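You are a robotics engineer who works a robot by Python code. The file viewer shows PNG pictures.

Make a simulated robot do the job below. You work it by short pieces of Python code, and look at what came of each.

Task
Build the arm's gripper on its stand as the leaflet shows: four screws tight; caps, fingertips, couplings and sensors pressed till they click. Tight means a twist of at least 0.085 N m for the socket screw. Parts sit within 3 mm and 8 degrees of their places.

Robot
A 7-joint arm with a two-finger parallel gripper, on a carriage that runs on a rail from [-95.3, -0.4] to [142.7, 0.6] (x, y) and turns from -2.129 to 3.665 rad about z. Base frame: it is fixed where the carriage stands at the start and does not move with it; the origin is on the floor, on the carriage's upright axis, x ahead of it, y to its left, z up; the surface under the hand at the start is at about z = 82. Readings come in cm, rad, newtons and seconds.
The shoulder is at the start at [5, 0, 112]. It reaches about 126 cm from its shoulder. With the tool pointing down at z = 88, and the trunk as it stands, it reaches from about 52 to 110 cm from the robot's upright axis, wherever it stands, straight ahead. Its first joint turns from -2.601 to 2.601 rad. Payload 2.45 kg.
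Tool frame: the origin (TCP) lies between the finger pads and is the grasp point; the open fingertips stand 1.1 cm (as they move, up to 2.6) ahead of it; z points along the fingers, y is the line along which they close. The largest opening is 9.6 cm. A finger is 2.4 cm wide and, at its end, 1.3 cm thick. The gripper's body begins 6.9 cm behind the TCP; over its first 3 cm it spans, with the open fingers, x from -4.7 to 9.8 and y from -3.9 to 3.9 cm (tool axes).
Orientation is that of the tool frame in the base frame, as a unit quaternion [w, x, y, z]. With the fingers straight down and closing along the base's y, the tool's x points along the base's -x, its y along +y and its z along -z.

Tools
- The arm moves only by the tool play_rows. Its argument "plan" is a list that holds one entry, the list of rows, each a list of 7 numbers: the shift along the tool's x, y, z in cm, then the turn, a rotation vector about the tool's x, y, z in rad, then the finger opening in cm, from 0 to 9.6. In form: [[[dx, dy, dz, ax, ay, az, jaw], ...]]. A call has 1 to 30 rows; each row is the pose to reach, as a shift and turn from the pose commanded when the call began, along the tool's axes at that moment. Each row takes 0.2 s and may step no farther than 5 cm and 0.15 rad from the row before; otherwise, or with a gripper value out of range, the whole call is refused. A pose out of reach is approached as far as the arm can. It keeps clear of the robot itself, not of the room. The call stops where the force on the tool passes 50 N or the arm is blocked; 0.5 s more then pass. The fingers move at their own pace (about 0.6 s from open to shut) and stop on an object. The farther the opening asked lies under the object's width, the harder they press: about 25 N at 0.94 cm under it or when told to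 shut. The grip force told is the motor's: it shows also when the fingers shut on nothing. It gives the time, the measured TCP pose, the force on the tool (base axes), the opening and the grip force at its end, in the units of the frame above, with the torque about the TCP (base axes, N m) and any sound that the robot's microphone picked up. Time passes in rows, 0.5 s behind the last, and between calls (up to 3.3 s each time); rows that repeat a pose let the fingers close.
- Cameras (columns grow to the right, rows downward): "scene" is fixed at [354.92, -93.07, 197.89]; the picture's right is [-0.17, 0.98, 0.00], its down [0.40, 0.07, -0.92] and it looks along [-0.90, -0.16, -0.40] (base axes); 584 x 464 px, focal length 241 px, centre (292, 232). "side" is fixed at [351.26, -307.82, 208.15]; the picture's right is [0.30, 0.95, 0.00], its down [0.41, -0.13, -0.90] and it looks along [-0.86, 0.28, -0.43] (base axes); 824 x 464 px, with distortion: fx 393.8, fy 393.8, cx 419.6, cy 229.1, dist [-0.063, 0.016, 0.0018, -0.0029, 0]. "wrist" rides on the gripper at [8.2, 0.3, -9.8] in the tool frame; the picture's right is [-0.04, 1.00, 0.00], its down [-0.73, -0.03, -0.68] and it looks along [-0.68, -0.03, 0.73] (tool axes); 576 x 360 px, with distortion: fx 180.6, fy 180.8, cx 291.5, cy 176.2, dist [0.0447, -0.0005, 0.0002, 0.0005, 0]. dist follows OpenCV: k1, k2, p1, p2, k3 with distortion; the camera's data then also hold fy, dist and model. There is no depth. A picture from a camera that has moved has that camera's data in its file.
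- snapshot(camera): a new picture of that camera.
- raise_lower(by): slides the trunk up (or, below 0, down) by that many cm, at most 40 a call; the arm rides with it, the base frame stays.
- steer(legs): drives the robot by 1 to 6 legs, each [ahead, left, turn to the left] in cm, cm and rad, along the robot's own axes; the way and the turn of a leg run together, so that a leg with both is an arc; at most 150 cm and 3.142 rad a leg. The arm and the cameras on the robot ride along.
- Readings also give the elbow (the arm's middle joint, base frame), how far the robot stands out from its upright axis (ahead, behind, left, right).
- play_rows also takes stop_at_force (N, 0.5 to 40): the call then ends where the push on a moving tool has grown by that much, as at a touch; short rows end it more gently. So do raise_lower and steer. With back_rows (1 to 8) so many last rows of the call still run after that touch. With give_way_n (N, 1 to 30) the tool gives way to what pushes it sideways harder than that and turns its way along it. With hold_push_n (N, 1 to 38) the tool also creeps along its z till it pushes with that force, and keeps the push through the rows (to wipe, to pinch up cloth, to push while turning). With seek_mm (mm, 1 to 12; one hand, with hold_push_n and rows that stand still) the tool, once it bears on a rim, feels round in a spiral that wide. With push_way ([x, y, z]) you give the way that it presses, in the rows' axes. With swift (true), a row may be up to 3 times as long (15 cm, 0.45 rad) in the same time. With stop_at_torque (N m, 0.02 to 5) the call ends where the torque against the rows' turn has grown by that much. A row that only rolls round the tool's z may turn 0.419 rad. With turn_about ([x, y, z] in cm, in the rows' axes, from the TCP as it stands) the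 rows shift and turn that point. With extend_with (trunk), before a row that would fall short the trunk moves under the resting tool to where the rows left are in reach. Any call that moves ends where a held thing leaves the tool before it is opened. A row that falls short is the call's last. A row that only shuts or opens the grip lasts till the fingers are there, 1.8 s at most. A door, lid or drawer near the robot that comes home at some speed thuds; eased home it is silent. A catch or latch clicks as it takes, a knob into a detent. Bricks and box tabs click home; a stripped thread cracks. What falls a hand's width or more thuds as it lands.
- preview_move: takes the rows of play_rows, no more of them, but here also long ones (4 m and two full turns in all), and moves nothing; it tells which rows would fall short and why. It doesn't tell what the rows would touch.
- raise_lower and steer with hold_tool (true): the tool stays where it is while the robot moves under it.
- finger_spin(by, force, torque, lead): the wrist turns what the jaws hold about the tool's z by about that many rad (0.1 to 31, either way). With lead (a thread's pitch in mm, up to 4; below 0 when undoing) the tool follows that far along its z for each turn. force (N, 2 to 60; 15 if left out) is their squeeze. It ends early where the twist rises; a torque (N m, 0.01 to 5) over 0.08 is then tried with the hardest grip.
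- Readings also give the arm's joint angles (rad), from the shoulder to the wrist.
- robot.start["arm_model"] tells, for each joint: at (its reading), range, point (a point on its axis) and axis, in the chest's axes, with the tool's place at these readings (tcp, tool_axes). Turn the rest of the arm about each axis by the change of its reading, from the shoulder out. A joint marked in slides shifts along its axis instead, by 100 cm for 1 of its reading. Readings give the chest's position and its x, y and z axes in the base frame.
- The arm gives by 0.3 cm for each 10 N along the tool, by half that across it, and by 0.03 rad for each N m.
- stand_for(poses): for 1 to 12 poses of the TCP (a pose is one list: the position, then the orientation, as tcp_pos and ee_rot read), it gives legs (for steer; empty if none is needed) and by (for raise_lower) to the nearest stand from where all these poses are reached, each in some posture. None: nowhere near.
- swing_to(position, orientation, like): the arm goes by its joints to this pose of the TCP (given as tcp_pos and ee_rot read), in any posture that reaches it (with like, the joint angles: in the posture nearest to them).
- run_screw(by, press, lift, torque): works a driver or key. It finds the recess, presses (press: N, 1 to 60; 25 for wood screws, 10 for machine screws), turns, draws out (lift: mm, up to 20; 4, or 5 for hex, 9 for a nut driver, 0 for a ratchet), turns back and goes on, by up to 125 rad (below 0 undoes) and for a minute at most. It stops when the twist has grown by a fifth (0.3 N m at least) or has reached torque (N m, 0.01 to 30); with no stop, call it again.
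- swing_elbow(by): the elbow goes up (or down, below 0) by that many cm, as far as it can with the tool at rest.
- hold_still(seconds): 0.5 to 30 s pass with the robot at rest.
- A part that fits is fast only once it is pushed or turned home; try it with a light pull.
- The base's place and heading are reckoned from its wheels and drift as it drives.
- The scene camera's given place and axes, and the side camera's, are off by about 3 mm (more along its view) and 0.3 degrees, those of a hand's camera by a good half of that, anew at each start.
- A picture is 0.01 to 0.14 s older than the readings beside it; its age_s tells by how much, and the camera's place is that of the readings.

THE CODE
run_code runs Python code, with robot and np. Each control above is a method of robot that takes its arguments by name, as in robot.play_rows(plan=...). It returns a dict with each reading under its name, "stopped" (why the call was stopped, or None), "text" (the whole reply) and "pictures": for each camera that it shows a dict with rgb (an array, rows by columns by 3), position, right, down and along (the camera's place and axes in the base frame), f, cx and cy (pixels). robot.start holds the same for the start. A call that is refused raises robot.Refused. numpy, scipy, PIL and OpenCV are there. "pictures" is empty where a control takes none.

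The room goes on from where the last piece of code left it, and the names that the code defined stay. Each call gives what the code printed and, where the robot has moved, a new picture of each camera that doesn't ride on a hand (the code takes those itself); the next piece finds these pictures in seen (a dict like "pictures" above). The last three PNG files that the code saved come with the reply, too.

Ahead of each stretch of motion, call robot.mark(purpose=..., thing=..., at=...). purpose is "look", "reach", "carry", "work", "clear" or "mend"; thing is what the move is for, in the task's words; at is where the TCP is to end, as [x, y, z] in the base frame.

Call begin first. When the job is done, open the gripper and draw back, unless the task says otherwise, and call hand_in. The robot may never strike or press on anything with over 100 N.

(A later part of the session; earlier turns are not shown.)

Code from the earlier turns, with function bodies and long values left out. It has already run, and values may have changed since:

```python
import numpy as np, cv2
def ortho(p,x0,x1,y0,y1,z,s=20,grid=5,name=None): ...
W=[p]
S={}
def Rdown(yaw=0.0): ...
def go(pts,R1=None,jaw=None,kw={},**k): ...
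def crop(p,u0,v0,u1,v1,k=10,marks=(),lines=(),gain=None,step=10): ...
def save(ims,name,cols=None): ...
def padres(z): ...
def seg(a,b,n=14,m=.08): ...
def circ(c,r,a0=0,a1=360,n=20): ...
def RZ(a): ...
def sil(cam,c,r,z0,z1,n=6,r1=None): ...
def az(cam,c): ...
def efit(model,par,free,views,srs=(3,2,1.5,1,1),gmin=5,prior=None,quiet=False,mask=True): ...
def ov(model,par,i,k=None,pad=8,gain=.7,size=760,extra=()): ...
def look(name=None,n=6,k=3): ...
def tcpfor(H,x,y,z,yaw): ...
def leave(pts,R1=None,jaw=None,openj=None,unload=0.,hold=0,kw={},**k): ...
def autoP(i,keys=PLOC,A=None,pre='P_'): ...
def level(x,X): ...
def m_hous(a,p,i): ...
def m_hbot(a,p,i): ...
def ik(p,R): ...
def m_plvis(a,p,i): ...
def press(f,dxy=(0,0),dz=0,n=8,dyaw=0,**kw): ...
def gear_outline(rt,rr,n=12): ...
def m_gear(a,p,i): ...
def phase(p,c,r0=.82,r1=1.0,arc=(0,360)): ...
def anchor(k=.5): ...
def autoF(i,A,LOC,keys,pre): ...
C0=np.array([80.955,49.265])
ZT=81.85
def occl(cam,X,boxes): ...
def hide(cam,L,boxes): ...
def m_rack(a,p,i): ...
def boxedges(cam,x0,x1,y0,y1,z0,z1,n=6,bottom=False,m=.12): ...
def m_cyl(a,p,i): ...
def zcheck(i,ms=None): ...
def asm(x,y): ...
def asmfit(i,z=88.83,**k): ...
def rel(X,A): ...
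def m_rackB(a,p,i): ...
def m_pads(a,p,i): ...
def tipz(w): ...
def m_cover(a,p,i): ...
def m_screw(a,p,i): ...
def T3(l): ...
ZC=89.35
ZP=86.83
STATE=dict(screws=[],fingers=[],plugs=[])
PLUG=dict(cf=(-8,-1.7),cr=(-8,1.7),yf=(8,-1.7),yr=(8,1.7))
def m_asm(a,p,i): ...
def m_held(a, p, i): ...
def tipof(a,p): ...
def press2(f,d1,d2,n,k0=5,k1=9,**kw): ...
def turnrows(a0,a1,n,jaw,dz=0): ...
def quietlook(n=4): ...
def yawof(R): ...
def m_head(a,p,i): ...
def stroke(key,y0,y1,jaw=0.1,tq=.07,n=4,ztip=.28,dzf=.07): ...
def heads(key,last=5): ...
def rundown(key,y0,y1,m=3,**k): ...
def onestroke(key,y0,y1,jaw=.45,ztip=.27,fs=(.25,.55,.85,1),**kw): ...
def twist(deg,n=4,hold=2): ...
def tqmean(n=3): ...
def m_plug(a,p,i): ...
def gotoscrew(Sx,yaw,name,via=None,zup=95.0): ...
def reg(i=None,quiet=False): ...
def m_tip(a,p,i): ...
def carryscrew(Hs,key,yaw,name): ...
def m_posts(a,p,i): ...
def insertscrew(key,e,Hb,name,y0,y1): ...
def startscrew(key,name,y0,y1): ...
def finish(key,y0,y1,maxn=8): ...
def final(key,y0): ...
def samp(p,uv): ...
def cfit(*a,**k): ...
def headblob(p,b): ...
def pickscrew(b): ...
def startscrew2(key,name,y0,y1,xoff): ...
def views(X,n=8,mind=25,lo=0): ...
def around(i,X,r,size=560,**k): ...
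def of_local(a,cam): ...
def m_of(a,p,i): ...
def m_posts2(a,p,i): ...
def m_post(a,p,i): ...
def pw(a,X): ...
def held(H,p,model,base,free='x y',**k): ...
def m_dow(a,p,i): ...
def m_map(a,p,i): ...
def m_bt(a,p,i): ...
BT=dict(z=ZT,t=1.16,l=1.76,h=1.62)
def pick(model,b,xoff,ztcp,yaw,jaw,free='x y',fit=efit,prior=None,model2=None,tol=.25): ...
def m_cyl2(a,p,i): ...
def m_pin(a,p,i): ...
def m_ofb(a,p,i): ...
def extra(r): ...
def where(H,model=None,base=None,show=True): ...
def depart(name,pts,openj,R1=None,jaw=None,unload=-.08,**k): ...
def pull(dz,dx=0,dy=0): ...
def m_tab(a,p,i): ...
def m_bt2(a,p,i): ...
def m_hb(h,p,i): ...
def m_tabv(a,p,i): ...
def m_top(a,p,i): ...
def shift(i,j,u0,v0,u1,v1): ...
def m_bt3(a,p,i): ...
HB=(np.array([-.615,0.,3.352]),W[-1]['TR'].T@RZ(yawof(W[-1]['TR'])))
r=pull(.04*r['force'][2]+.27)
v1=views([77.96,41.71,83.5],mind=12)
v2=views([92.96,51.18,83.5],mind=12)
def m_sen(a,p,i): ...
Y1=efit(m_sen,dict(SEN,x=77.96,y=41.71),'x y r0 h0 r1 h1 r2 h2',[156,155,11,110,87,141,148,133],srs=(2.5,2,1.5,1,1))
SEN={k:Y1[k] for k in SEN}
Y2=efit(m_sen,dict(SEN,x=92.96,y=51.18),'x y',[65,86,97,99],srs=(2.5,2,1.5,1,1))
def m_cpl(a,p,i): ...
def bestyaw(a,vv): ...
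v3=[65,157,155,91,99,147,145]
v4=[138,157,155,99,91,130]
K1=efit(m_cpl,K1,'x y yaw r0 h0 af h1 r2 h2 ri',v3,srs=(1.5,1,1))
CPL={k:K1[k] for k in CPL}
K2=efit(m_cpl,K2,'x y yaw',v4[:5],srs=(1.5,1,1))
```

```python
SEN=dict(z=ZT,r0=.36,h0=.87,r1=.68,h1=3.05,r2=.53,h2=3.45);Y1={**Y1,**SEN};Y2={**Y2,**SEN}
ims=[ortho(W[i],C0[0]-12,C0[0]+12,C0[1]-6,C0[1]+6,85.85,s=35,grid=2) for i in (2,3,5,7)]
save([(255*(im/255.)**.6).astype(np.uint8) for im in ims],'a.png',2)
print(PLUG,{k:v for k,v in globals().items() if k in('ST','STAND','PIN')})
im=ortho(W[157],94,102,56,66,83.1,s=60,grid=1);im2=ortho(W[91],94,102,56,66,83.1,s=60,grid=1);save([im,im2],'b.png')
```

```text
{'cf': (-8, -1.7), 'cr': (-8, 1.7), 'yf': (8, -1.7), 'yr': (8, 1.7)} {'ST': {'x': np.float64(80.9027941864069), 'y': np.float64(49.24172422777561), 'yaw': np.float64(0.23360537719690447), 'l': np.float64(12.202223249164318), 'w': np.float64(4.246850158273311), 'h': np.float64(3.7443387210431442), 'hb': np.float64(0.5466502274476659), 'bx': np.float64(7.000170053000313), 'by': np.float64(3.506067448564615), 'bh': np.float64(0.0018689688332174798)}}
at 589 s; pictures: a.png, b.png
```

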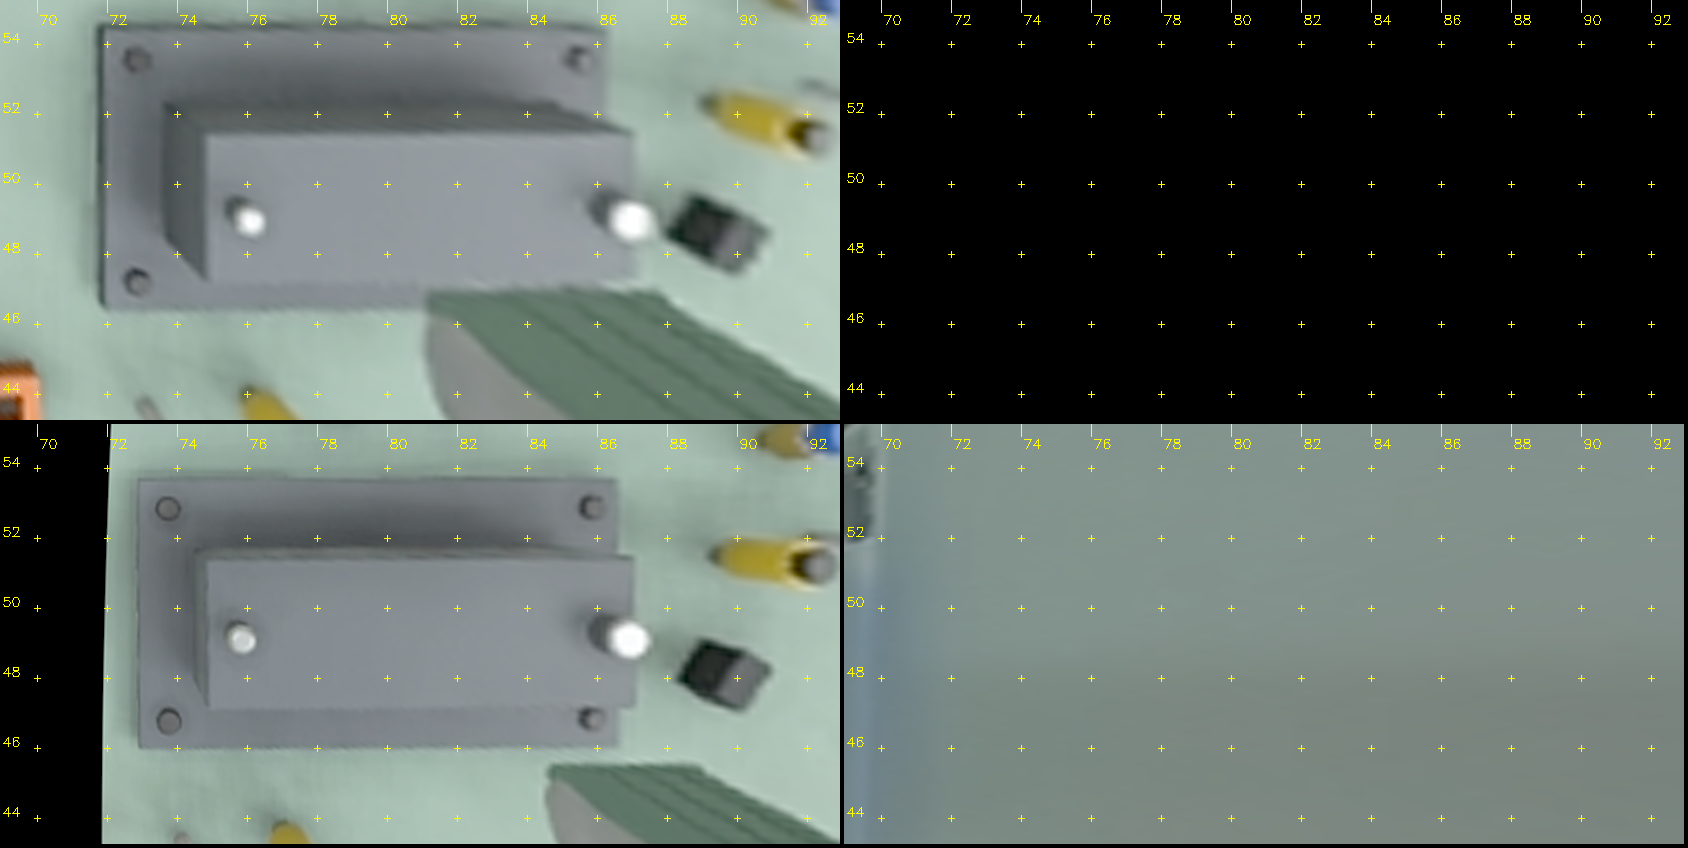

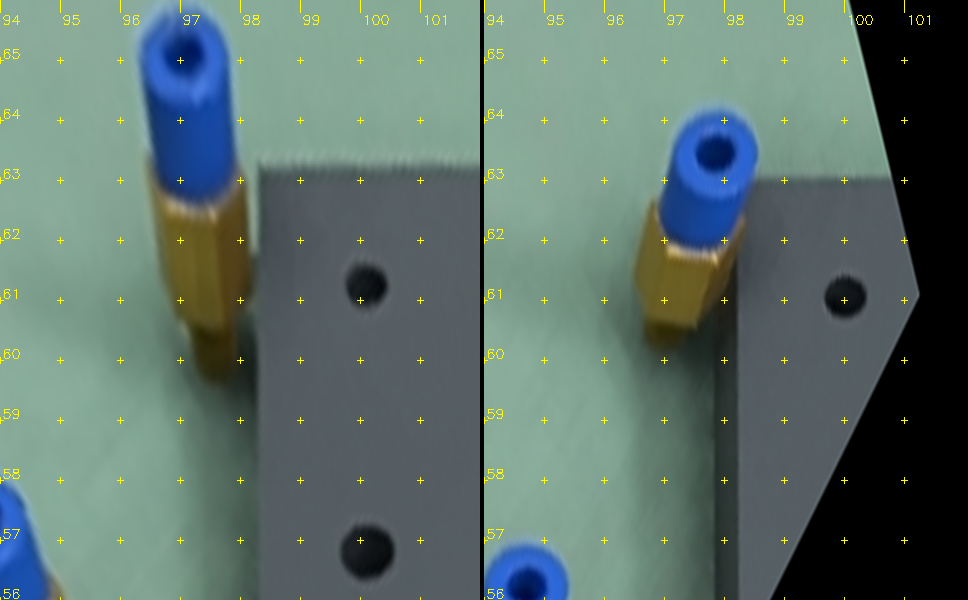

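```python
q=S['cp'].copy();t=np.array([Y2['x'],Y2['y'],ZT+1.5+2.59])
robot.mark(purpose="clear",thing="black fingertip",at=[q[0],q[1],99.3])
leave([[q[0],q[1],99.3]],openj=2.7,v=2.5,unload=-.33)
p=quietlook();anchor(.5);i=len(W)-1
bR=efit(m_bt,dict(BT,x=C0[0]+1.1,y=C0[1],z=ZC+4.48,yaw=0),'x y yaw',[i],srs=(2,1.5,1));print('tip',bR['x']-C0[0],bR['y']-C0[1]);im=ov(m_bt,bR,i,size=600,gain=.6,pad=25)
robot.mark(purpose="reach",thing="sensor",at=t.tolist());q=S['cp'].copy()
go([[t[0]-1.5,t[1]-.2,99.0],[t[0],t[1],88.7]],Rdown(180),jaw=2.5,rad=5)
p=look('w.png');i=len(W)-1
b=efit(m_sen,Y2,'x y',[i],srs=(2.5,2,1.5,1));save([im,ov(m_sen,b,i,size=600,gain=None,pad=15)],'a.png')
```

```text
time_s: 590.5 | tcp_pos: [82.73, 49.47, 99.11] | ee_rot: [0.0, 1.0, 0.002, 0.003] | force: [1.2, -0.4, -0.9] | wrist_torque: [-0.01, 0.0, -0.02] | gripper_width: 2.62 | grip_force: 0.1 | joint angles: [-0.794, 1.7, 0.115, 0.115, -0.002, -1.695, -2.344] | joints allow a turn about the tool's z of: [5.236, -0.524]
  meas-cmd [ 0.13  0.16 -0.19] [-0.002  -0.0039  0.0026]
x=81.938(0.007) y=49.321(0.006) yaw=-0.002(0.660) | n 48 rms 0.20
tip 0.9825590611238795 0.05579917597281536
time_s: 592.6 | tcp_pos: [92.72, 51.32, 88.69] | ee_rot: [0.001, 1.0, -0.002, -0.001] | force: [-0.3, 0.3, 0.5] | wrist_torque: [0.0, 0.0, 0.0] | gripper_width: 2.44 | grip_force: 0.1 | joint angles: [-0.716, 1.55, 0.155, 0.155, 0.002, -1.55, -2.414] | joints allow a turn about the tool's z of: [5.411, -0.524]
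  meas-cmd [-0.15  0.16 -0.01] [-0.002  0.002 -0.004]
W 164 sd 1.46
  T [92.856 51.243 88.725] rot [  0.08   0.03 179.74] T-cmd [-0.011  0.082  0.025]
x=92.881(0.008) y=51.155(0.005) | n 42 rms 0.18
at 593 s; pictures: scene, side, w.png, a.png
```

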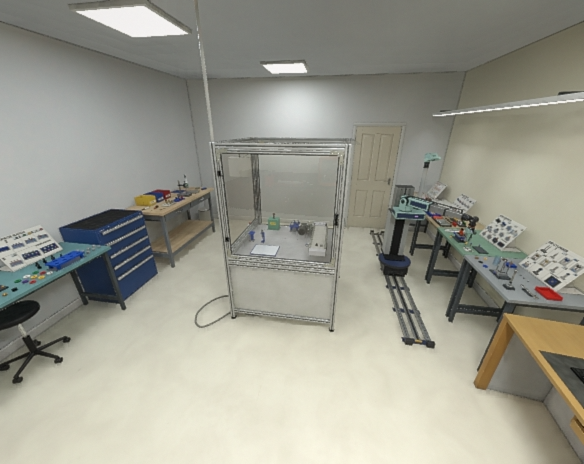

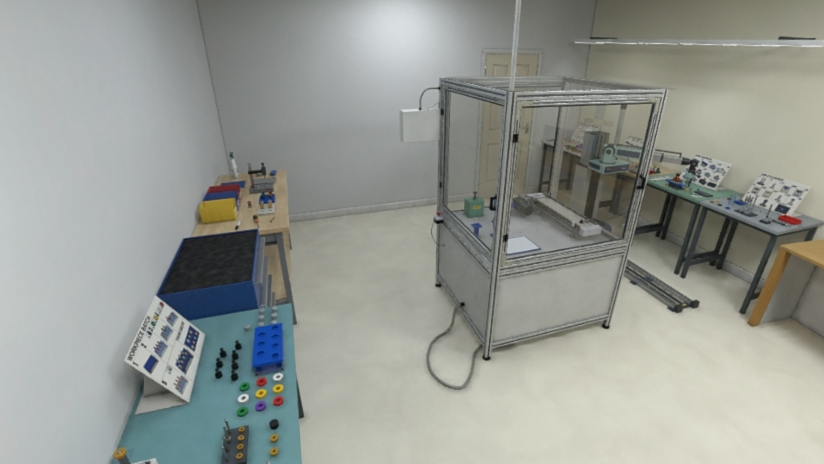

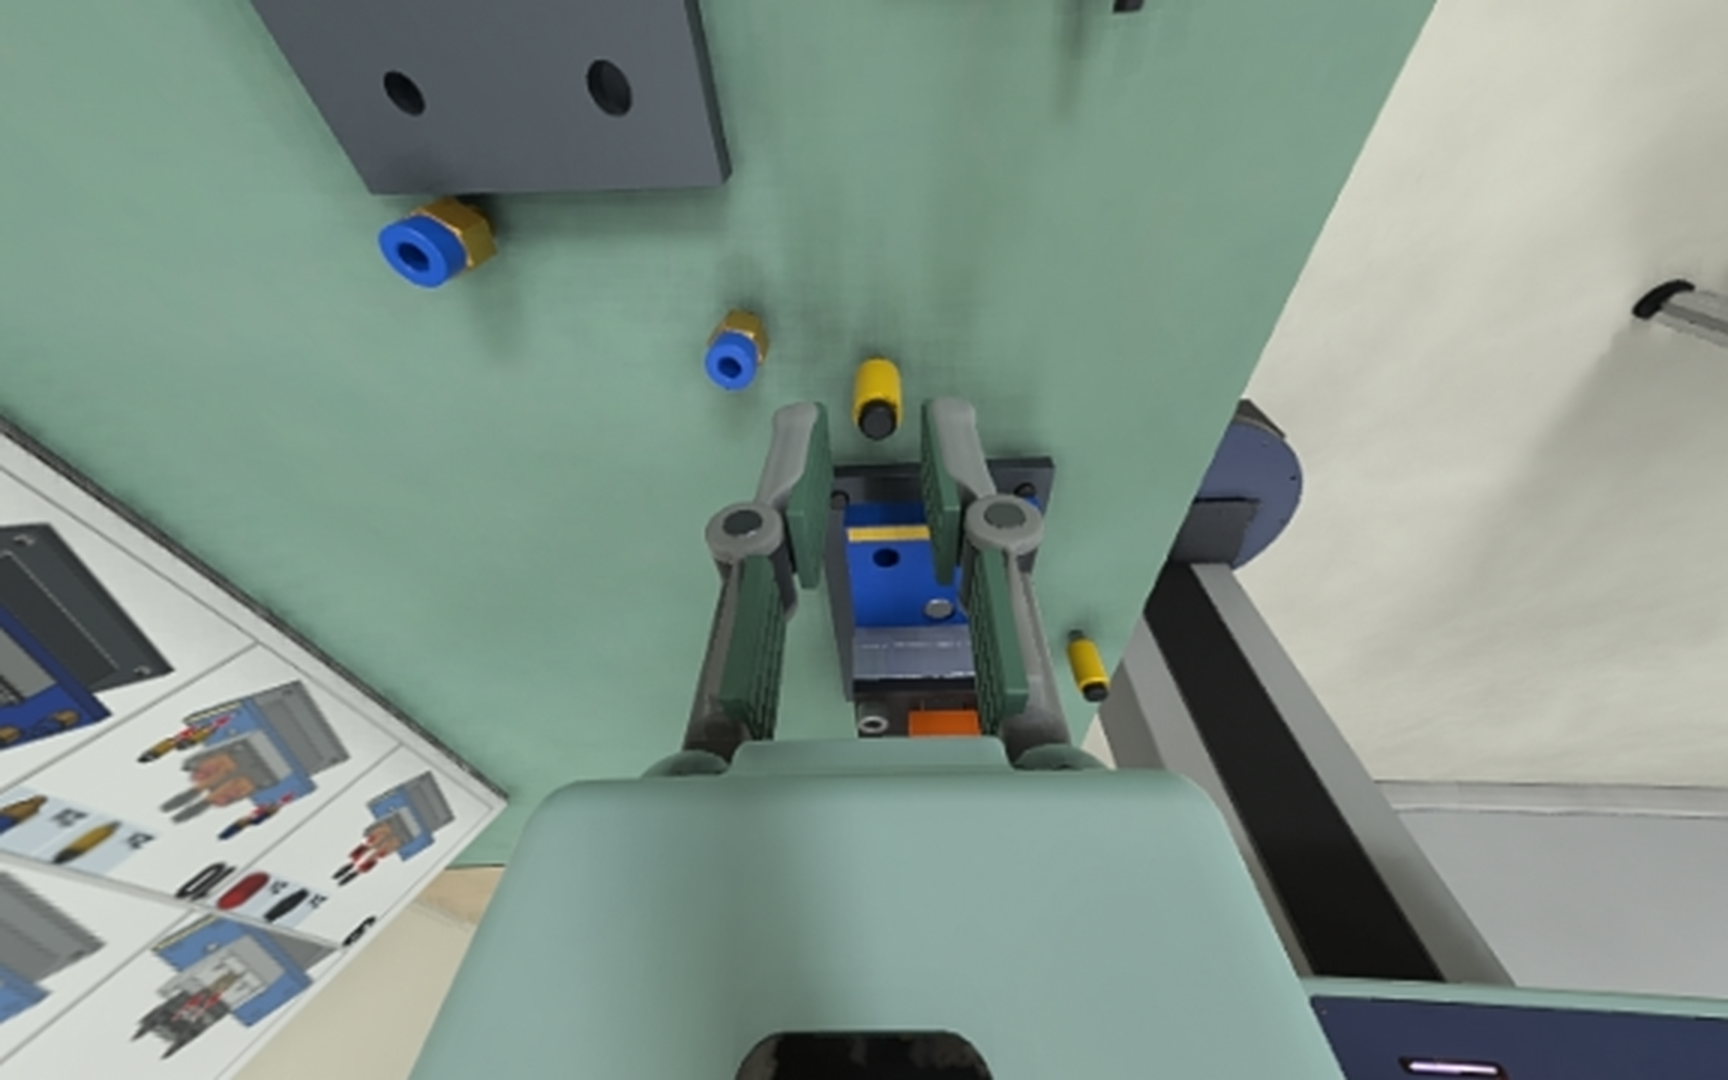

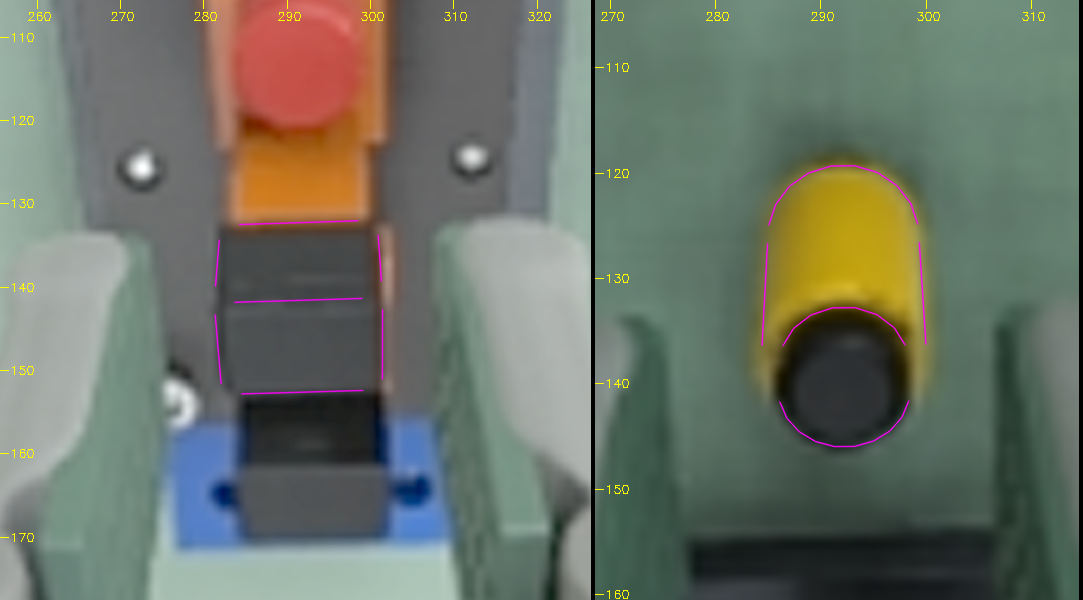

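```python
res=pick(m_sen,b,0.,ZT+1.5+2.59,180,2.3,tol=.2)
print(res and (res[0][0],res[1][0]))
```

```text
time_s: 593.9 | tcp_pos: [92.85, 51.08, 85.78] | ee_rot: [0.0, 1.0, 0.002, 0.0] | force: [-0.5, 0.6, 0.5] | wrist_torque: [0.0, 0.01, 0.02] | gripper_width: 2.32 | grip_force: 0.0 | joint angles: [-0.714, 1.511, 0.155, 0.155, 0.002, -1.511, -2.423] | joints allow a turn about the tool's z of: [5.411, -0.524]
  meas-cmd [-0.04 -0.03 -0.15] [-0.0001  0.0005  0.0017]
W 165 sd 4.77
  T [92.941 51.039 85.773] rot [  -0.03    0.03 -179.82] T-cmd [ 0.053 -0.076 -0.155]
x=92.905(0.007) y=51.150(0.005) | n 44 rms 0.23
open [-0.03402632 -0.1095484   3.92309991]
time_s: 594.7 | tcp_pos: [92.86, 51.08, 85.77] | ee_rot: [0.0, 1.0, 0.002, 0.0] | force: [0.3, 0.0, 0.0] | mean force: [0.22, -0.01, 0.1] | wrist_torque: [0.0, 0.05, 0.01] | gripper_width: 1.41 | grip_force: 24.5 | joint angles: [-0.714, 1.511, 0.155, 0.155, 0.002, -1.511, -2.423] | joints allow a turn about the tool's z of: [5.411, -0.524]
  meas-cmd [-0.03 -0.03 -0.16] [-0.0001  0.0005  0.0017]
W 166 sd 1.1
  T [92.952 51.039 85.763] rot [  -0.03    0.02 -179.82] T-cmd [ 0.064 -0.076 -0.165]
x=92.901(0.007) y=51.026(0.009) | n 23 rms 0.22
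shut [-0.04904118  0.01317138  3.91262405]
(array([-0.03402632, -0.1095484 ,  3.92309991]), array([-0.04904118,  0.01317138,  3.91262405]))
at 595 s; pictures: scene, side, w.png, a.png
```

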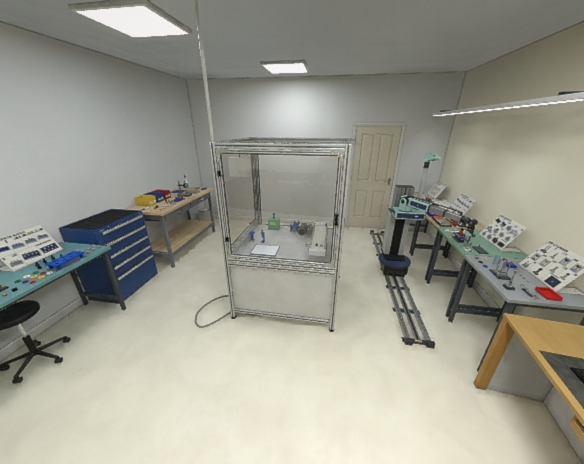

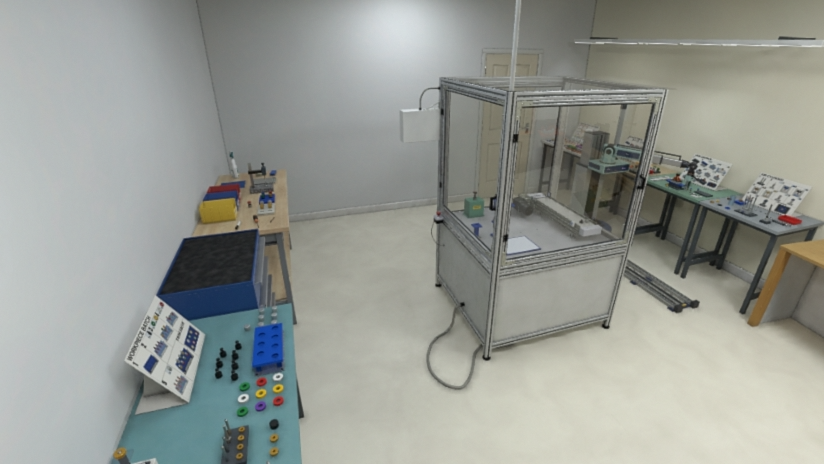

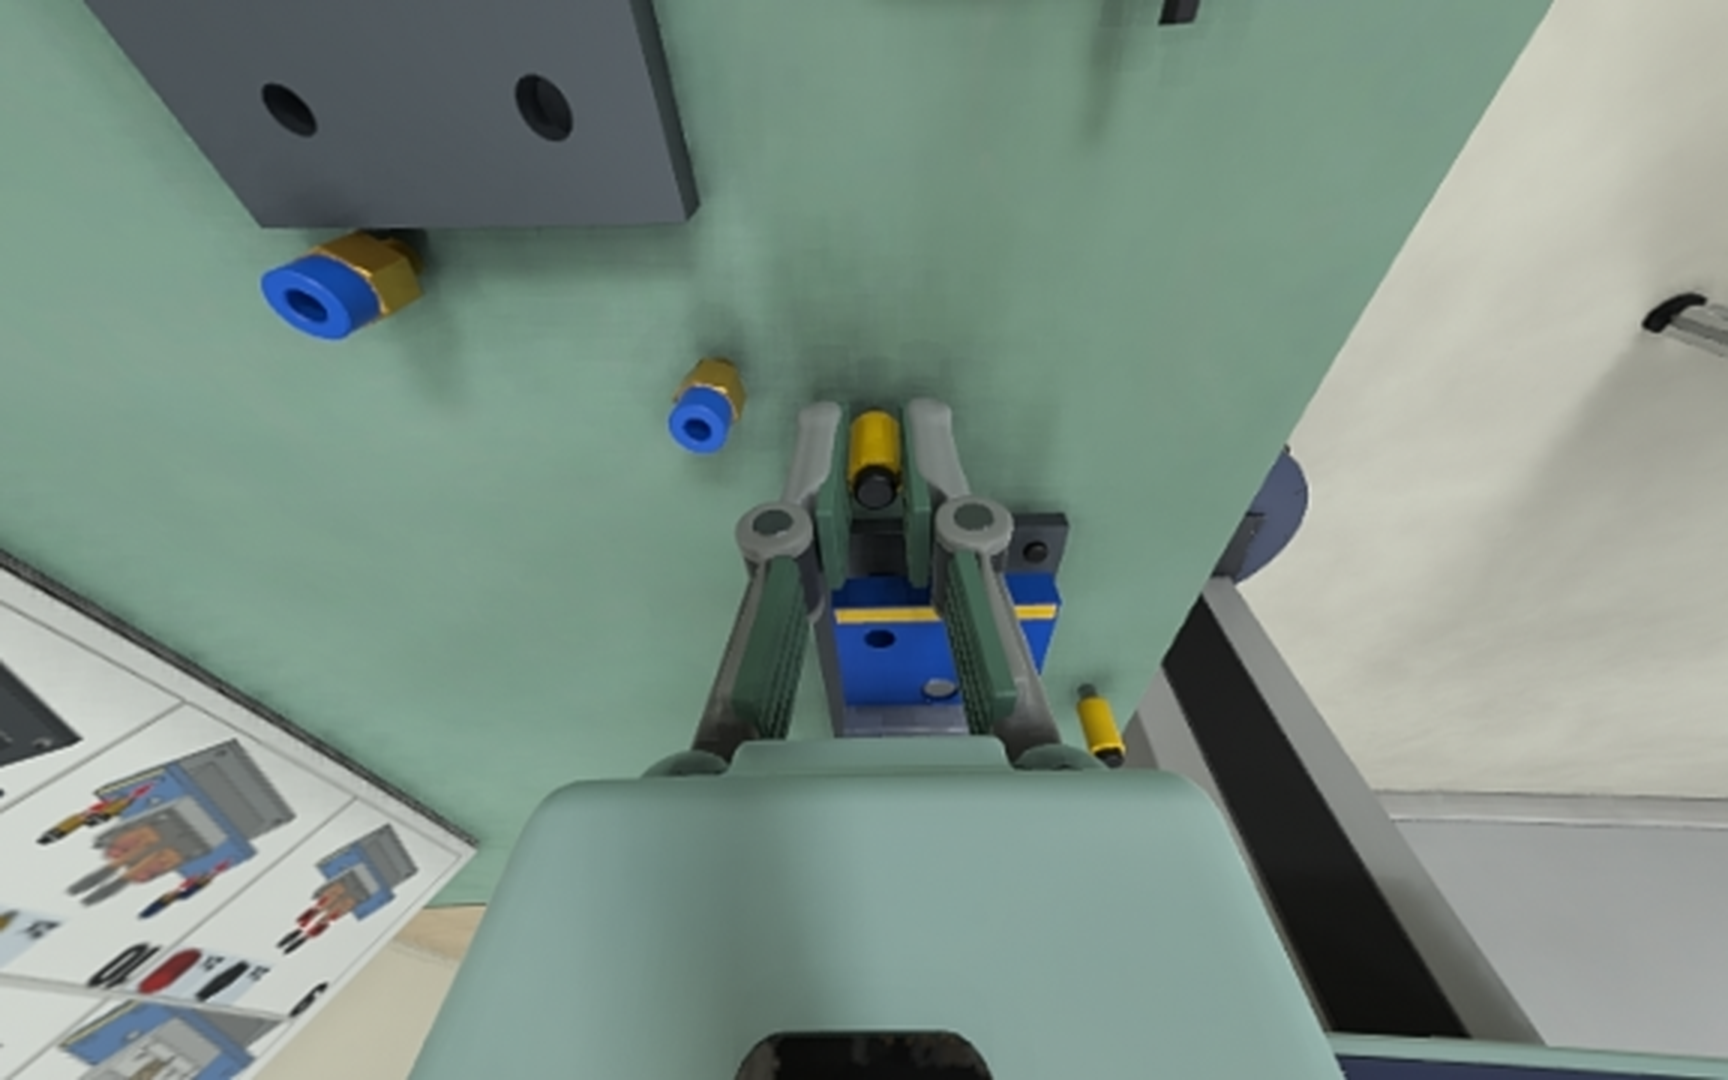

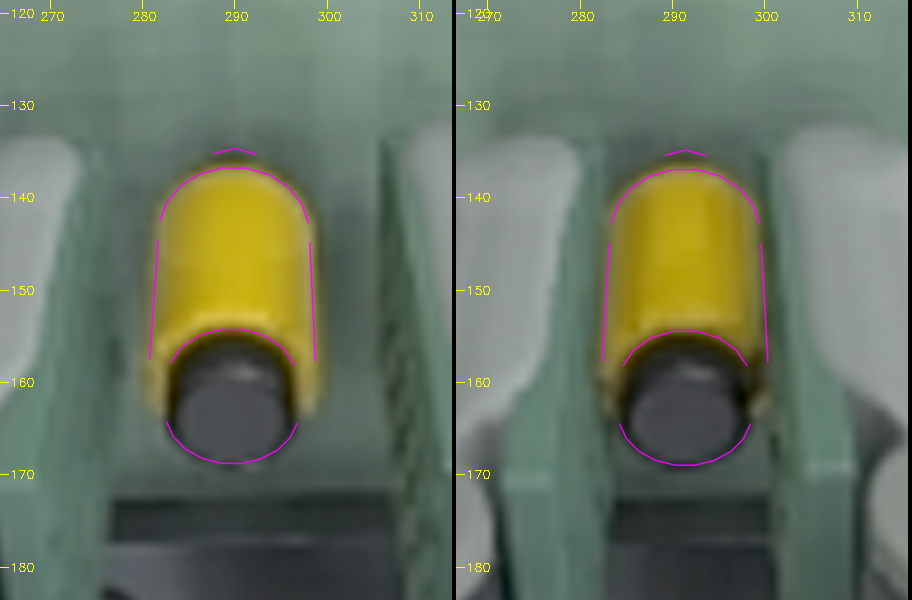

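```python
def m_hole(a,p,i):
    c=[a['x'],a['y']];A=az(p['position'],c);return [circ([*c,ZP],.415,A+180-a['s'],A+180+a['s'],14)]
def hoverplug(H,key,yaw,name,via,model,base,rs=(.2,.9),up=.8):
    c=asm(*PLUG[key]);t,R=tcpfor(H,c[0],c[1],ZP+up,yaw);print(t,yawof(R))
    robot.mark(purpose="carry",thing=name,at=[t[0],t[1],ZP-base['h0']+H[0][2]])
    anchor(.4);go(via(S['cp'].copy(),t)+[t],R,rad=3,v=3,rs=rs,w=.148)
    p=look('w.png');i=len(W)-1;reg()
    a=held(H,p,None,base);print({k:round(a[k],3) for k in('x','y','z','yaw')})
    a2=efit(model,a,'x y',[i],srs=(1.5,1,1))
    h=efit(m_hole,dict(x=c[0],y=c[1],s=95),'x y',[i],srs=(1.5,1,1),mask=False);print('hole nominal',c)
    save([ov(model,a,i,size=800,gain=.7,pad=14,extra=[circ([*c,ZP],.415)])],'b.png')
    d=(c+[h['x'],h['y']])/2-[(a['x']+a2['x'])/2,(a['y']+a2['y'])/2];print('d',d,'gap',a['z']-ZP);return d,a['z']-ZP
HS=(np.array([-.045,.008,3.915]),W[-1]['TR'].T@RZ(yawof(W[-1]['TR'])))
d,gap=hoverplug(HS,'yr',180,'sensor',lambda q,t:[[q[0]+.1,q[1],92.4],[t[0]+.3,t[1],92.3]],m_sen,SEN)
```

```text
[88.99884847 50.98317861 91.54498757] 179.9999999968829
time_s: 596.2 | tcp_pos: [89.0, 50.91, 91.53] | ee_rot: [0.0, 1.0, 0.002, 0.0] | force: [0.2, 0.3, 0.1] | wrist_torque: [0.0, 0.02, 0.02] | gripper_width: 1.41 | grip_force: 24.2 | joint angles: [-0.745, 1.587, 0.141, 0.141, 0.0, -1.587, -2.389] | joints allow a turn about the tool's z of: [5.411, -0.524]
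  meas-cmd [ 0.   -0.07 -0.01] [-0.0003 -0.0003  0.004 ]
W 167 sd 2.67
  T [89.123 50.88  91.462] rot [  -0.02    0.06 -179.84] T-cmd [ 0.124 -0.103 -0.083]
x=80.982(0.015) y=49.331(0.008) z=89.299(0.022) yaw=0.040(0.050) | n 54 rms 0.21
{'x': np.float64(89.05), 'y': np.float64(50.808), 'z': np.float64(87.597), 'yaw': np.float64(-179.835)}
x=89.048(0.007) y=50.806(0.010) | n 23 rms 0.24
x=88.938(0.011) y=50.958(0.010) | n 14 rms 0.17
hole nominal [88.95261855 50.97616845]
d [-0.10370684  0.16018655] gap 0.7674459677807306
at 596 s; pictures: scene, side, w.png, b.png
```

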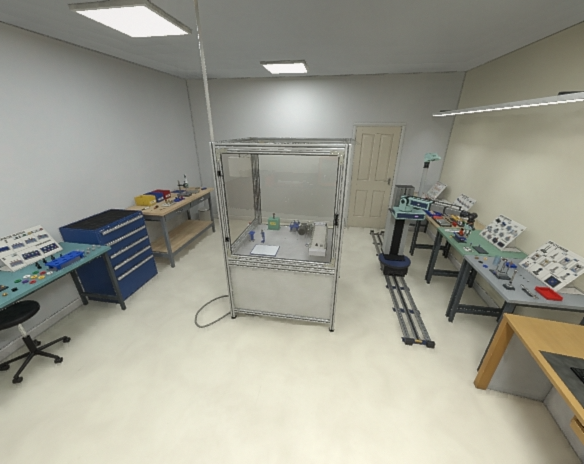

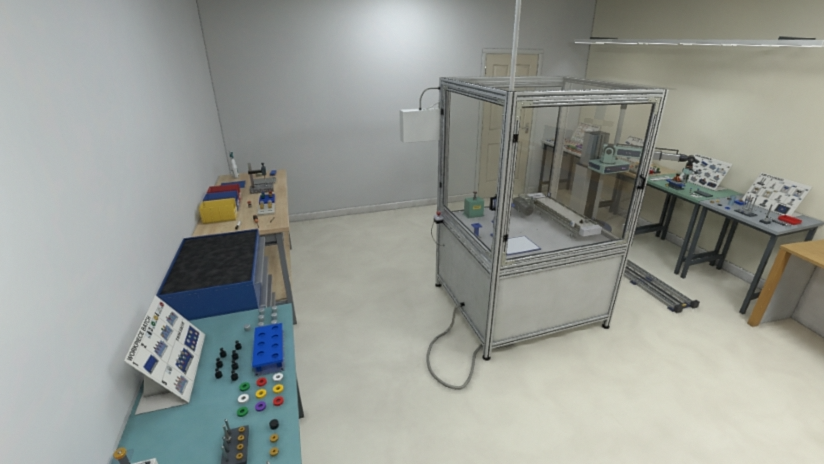

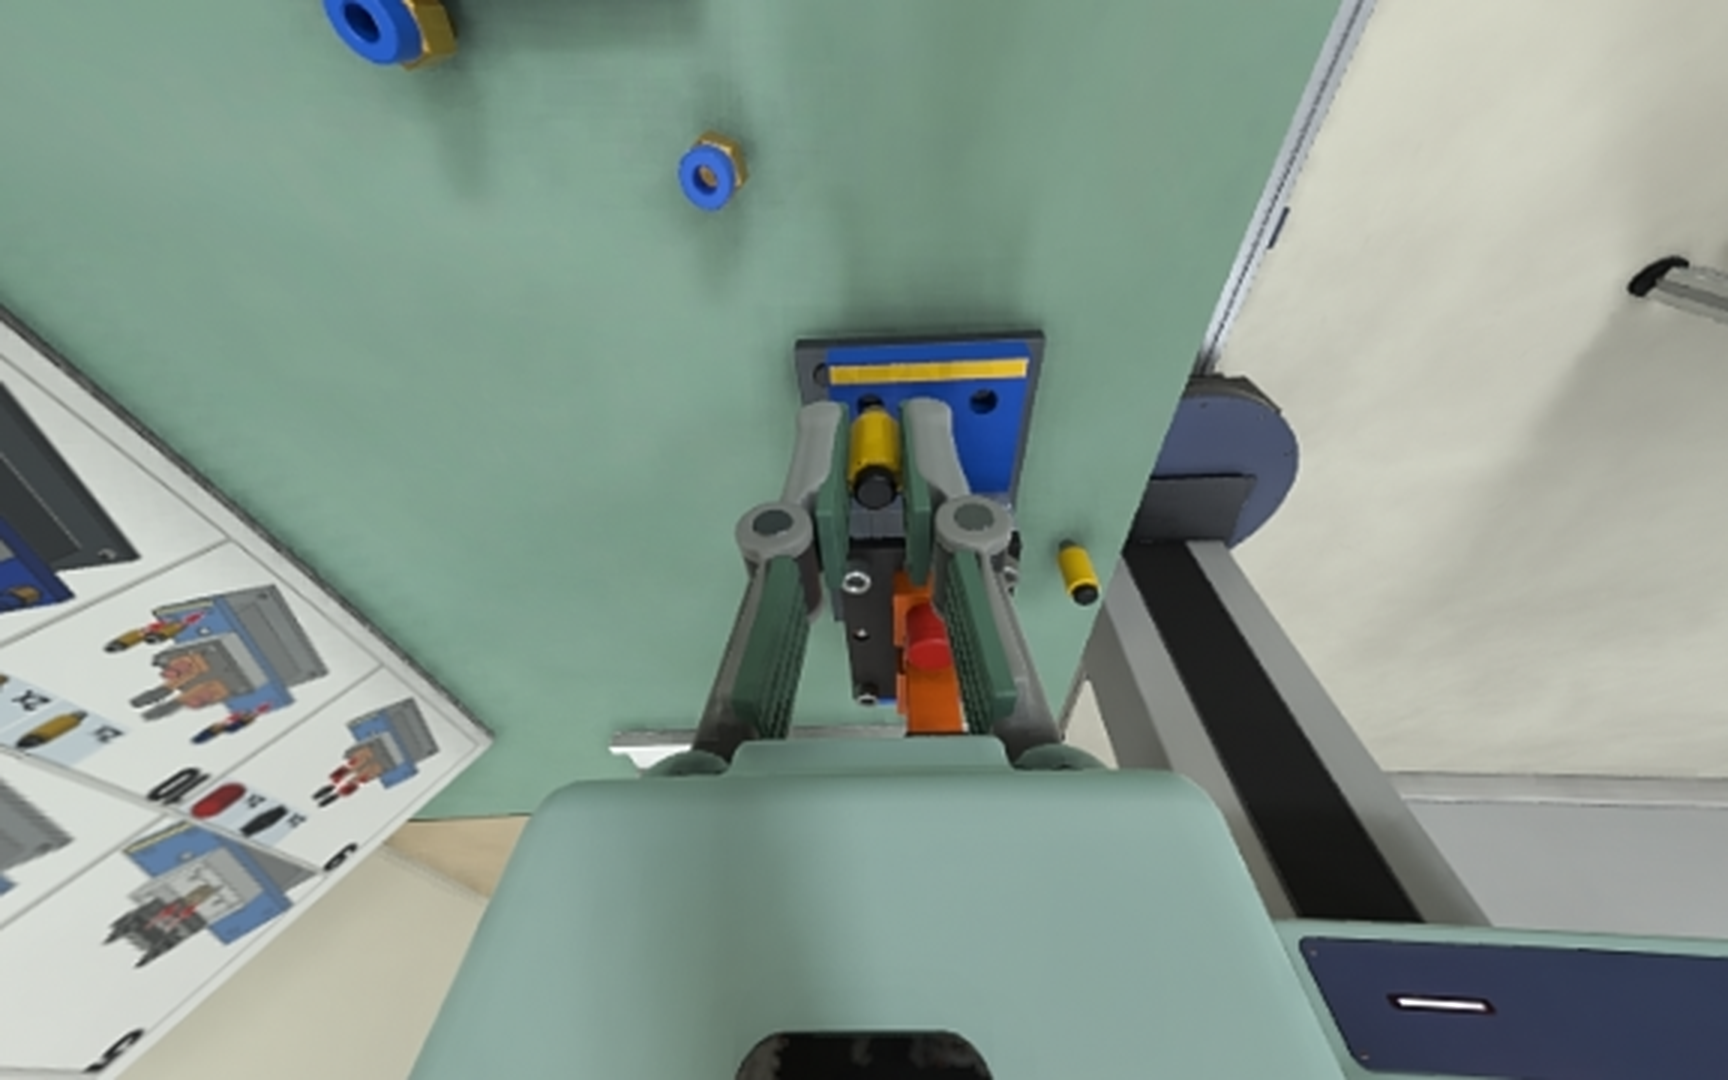

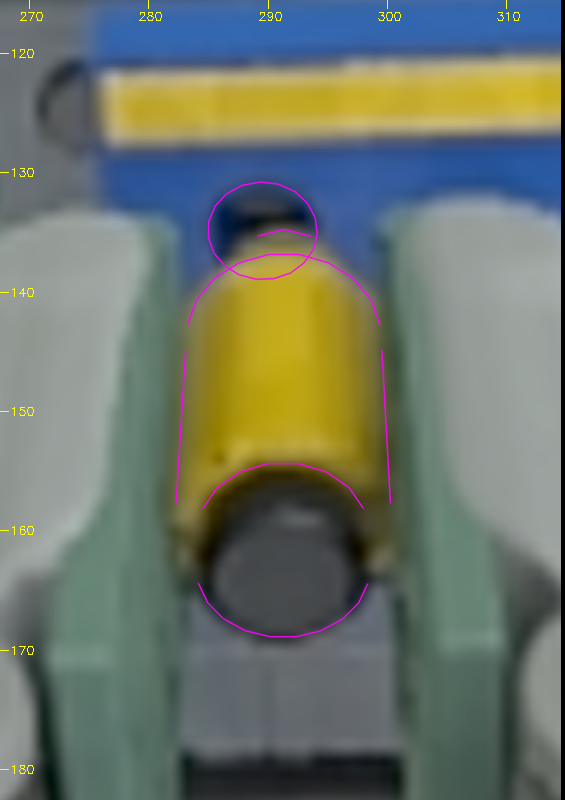

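```python
def whereplug(H,key,model,base):
    p=quietlook();i=len(W)-1;a=held(H,p,None,base);c=asm(*PLUG[key])
    a2=efit(model,a,'z',[i],srs=(2,1.5,1,1),quiet=True)
    print('tip-hole',round(a['x']-c[0],3),round(a['y']-c[1],3),'depth',round(ZP-a['z'],3),'seen',round(ZP-a2['z'],3),'of',base['h0'],'tcp z',S['r']['tcp_pos'][2])
    return a
r=press(5,d,n=13);print(extra(r))
STATE['plugs'].append('yr')
a=whereplug(HS,'yr',m_sen,SEN);save([crop(W[k],255,105,345,185,8,gain=.7) for k in (-2,-1)],'a.png')
```

```text
time_s: 599.0 | tcp_pos: [88.89, 50.96, 89.85] | ee_rot: [-0.001, 1.0, 0.002, 0.0] | force: [-0.2, -0.3, 3.1] | mean force: [-0.24, 0.11, 0.7] | wrist_torque: [0.0, -0.01, 0.01] | gripper_width: 1.41 | grip_force: 25.2 | joint angles: [-0.749, 1.564, 0.141, 0.141, 0.0, -1.564, -2.388] | joints allow a turn about the tool's z of: [5.411, -0.524] | heard: snap
  meas-cmd [-0.01 -0.18  0.15] [ 0.0017 -0.0003  0.004 ]
['heard: snap']
tip-hole -0.039 -0.003 depth 0.885 seen 0.89 of 0.87 tcp z 89.85
at 599 s; pictures: scene, side, a.png
```

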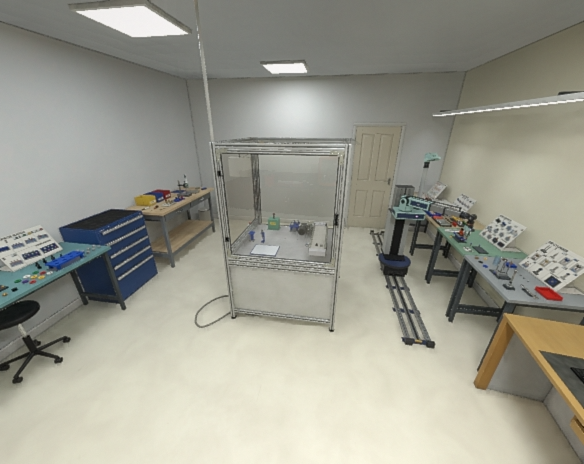

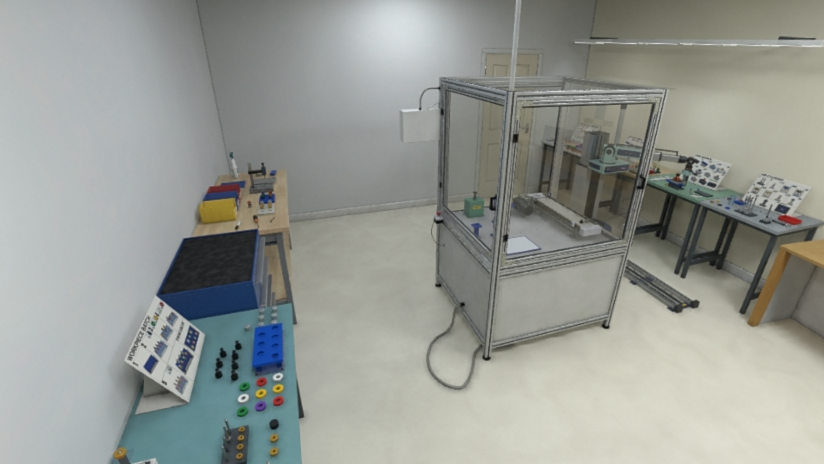

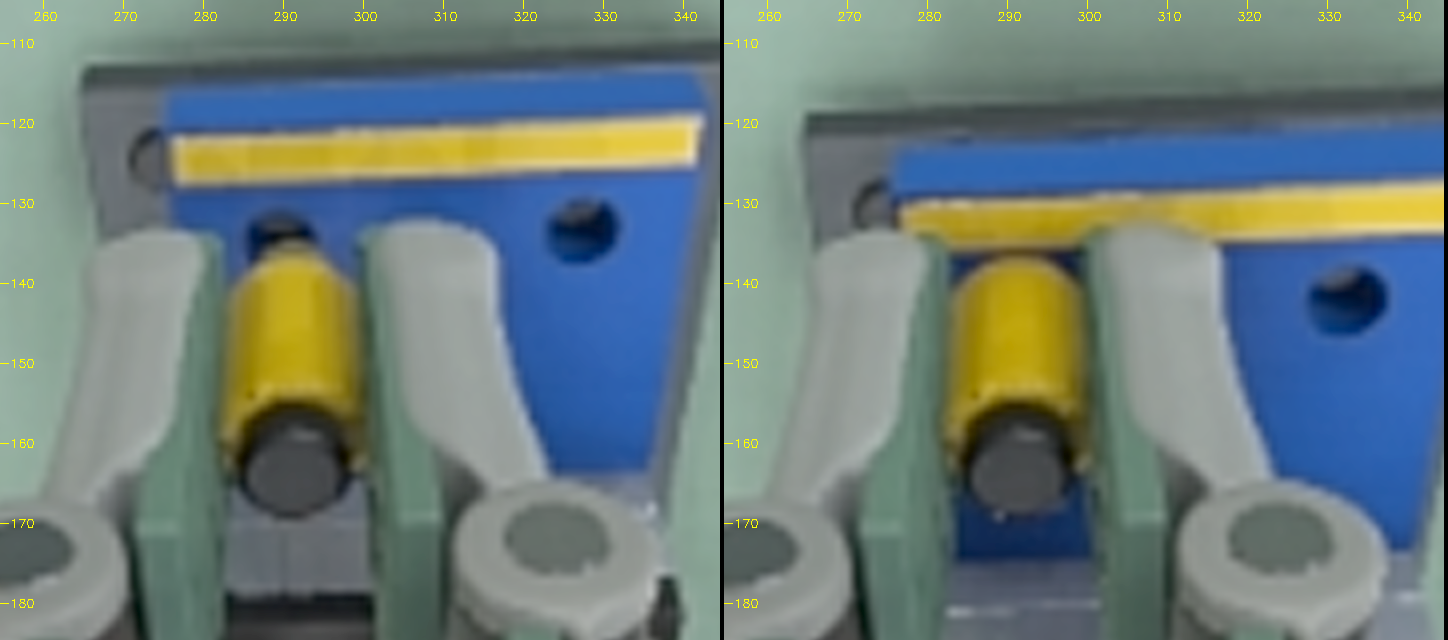

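```python
S['cp'][:2]=S['p'][:2];q=S['cp'].copy();t=np.array([Y1['x'],Y1['y'],ZT+1.5+2.59])
robot.mark(purpose="clear",thing="sensor",at=[q[0],q[1],93.0])
leave([[q[0],q[1],93.0]],openj=2.4,v=2.5,unload=.15)
p=quietlook();anchor(.5);i=len(W)-1
c=asm(*PLUG['yr']);sR=efit(m_sen,dict(SEN,x=c[0],y=c[1],z=ZP-.87),'x y',[i],srs=(2,1.5,1));print('sensor',sR['x']-c[0],sR['y']-c[1]);im=ov(m_sen,sR,i,size=600,gain=.7,pad=20)
robot.mark(purpose="reach",thing="sensor",at=t.tolist());q=S['cp'].copy()
go([[q[0]-.7,43.2,93.4],[t[0]+1,t[1],92.5],[t[0],t[1],88.7]],Rdown(90),jaw=2.5,rad=4,rs=(.1,.9),w=.148)
p=look('w.png');i=len(W)-1
b=efit(m_sen,Y1,'x y',[i],srs=(2.5,2,1.5,1));save([im,ov(m_sen,b,i,size=600,gain=None,pad=15)],'a.png')
```

```text
time_s: 600.5 | tcp_pos: [88.89, 50.94, 92.92] | ee_rot: [0.0, 1.0, 0.002, 0.0] | force: [0.8, 0.0, 0.1] | wrist_torque: [0.0, 0.01, 0.01] | gripper_width: 2.35 | grip_force: 0.0 | joint angles: [-0.749, 1.606, 0.14, 0.14, 0.0, -1.606, -2.388] | joints allow a turn about the tool's z of: [5.411, -0.524]
  meas-cmd [-0.07 -0.04 -0.08] [-0.0003 -0.0003  0.004 ]
x=88.937(0.007) y=50.963(0.006) | n 44 rms 0.23
sensor -0.01535535140966715 -0.013559945486264269
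time_s: 604.5 | tcp_pos: [78.11, 41.97, 88.73] | ee_rot: [0.0, -0.706, 0.709, 0.001] | force: [0.2, -0.5, 0.0] | wrist_torque: [-0.05, -0.01, 0.0] | gripper_width: 2.44 | grip_force: 0.1 | joint angles: [-0.761, 1.545, 0.07, 0.07, 0.003, -1.543, -0.799] | joints allow a turn about the tool's z of: [3.665, -2.094]
  meas-cmd [0.15 0.29 0.03] [ 0.0014  0.0014 -0.0042]
W 170 sd 1.32
  T [78.151 41.847 88.731] rot [ 0.14  0.01 89.8 ] T-cmd [0.193 0.171 0.031]
x=78.024(0.006) y=41.688(0.007) | n 44 rms 0.25
at 605 s; pictures: scene, side, w.png, a.png
```

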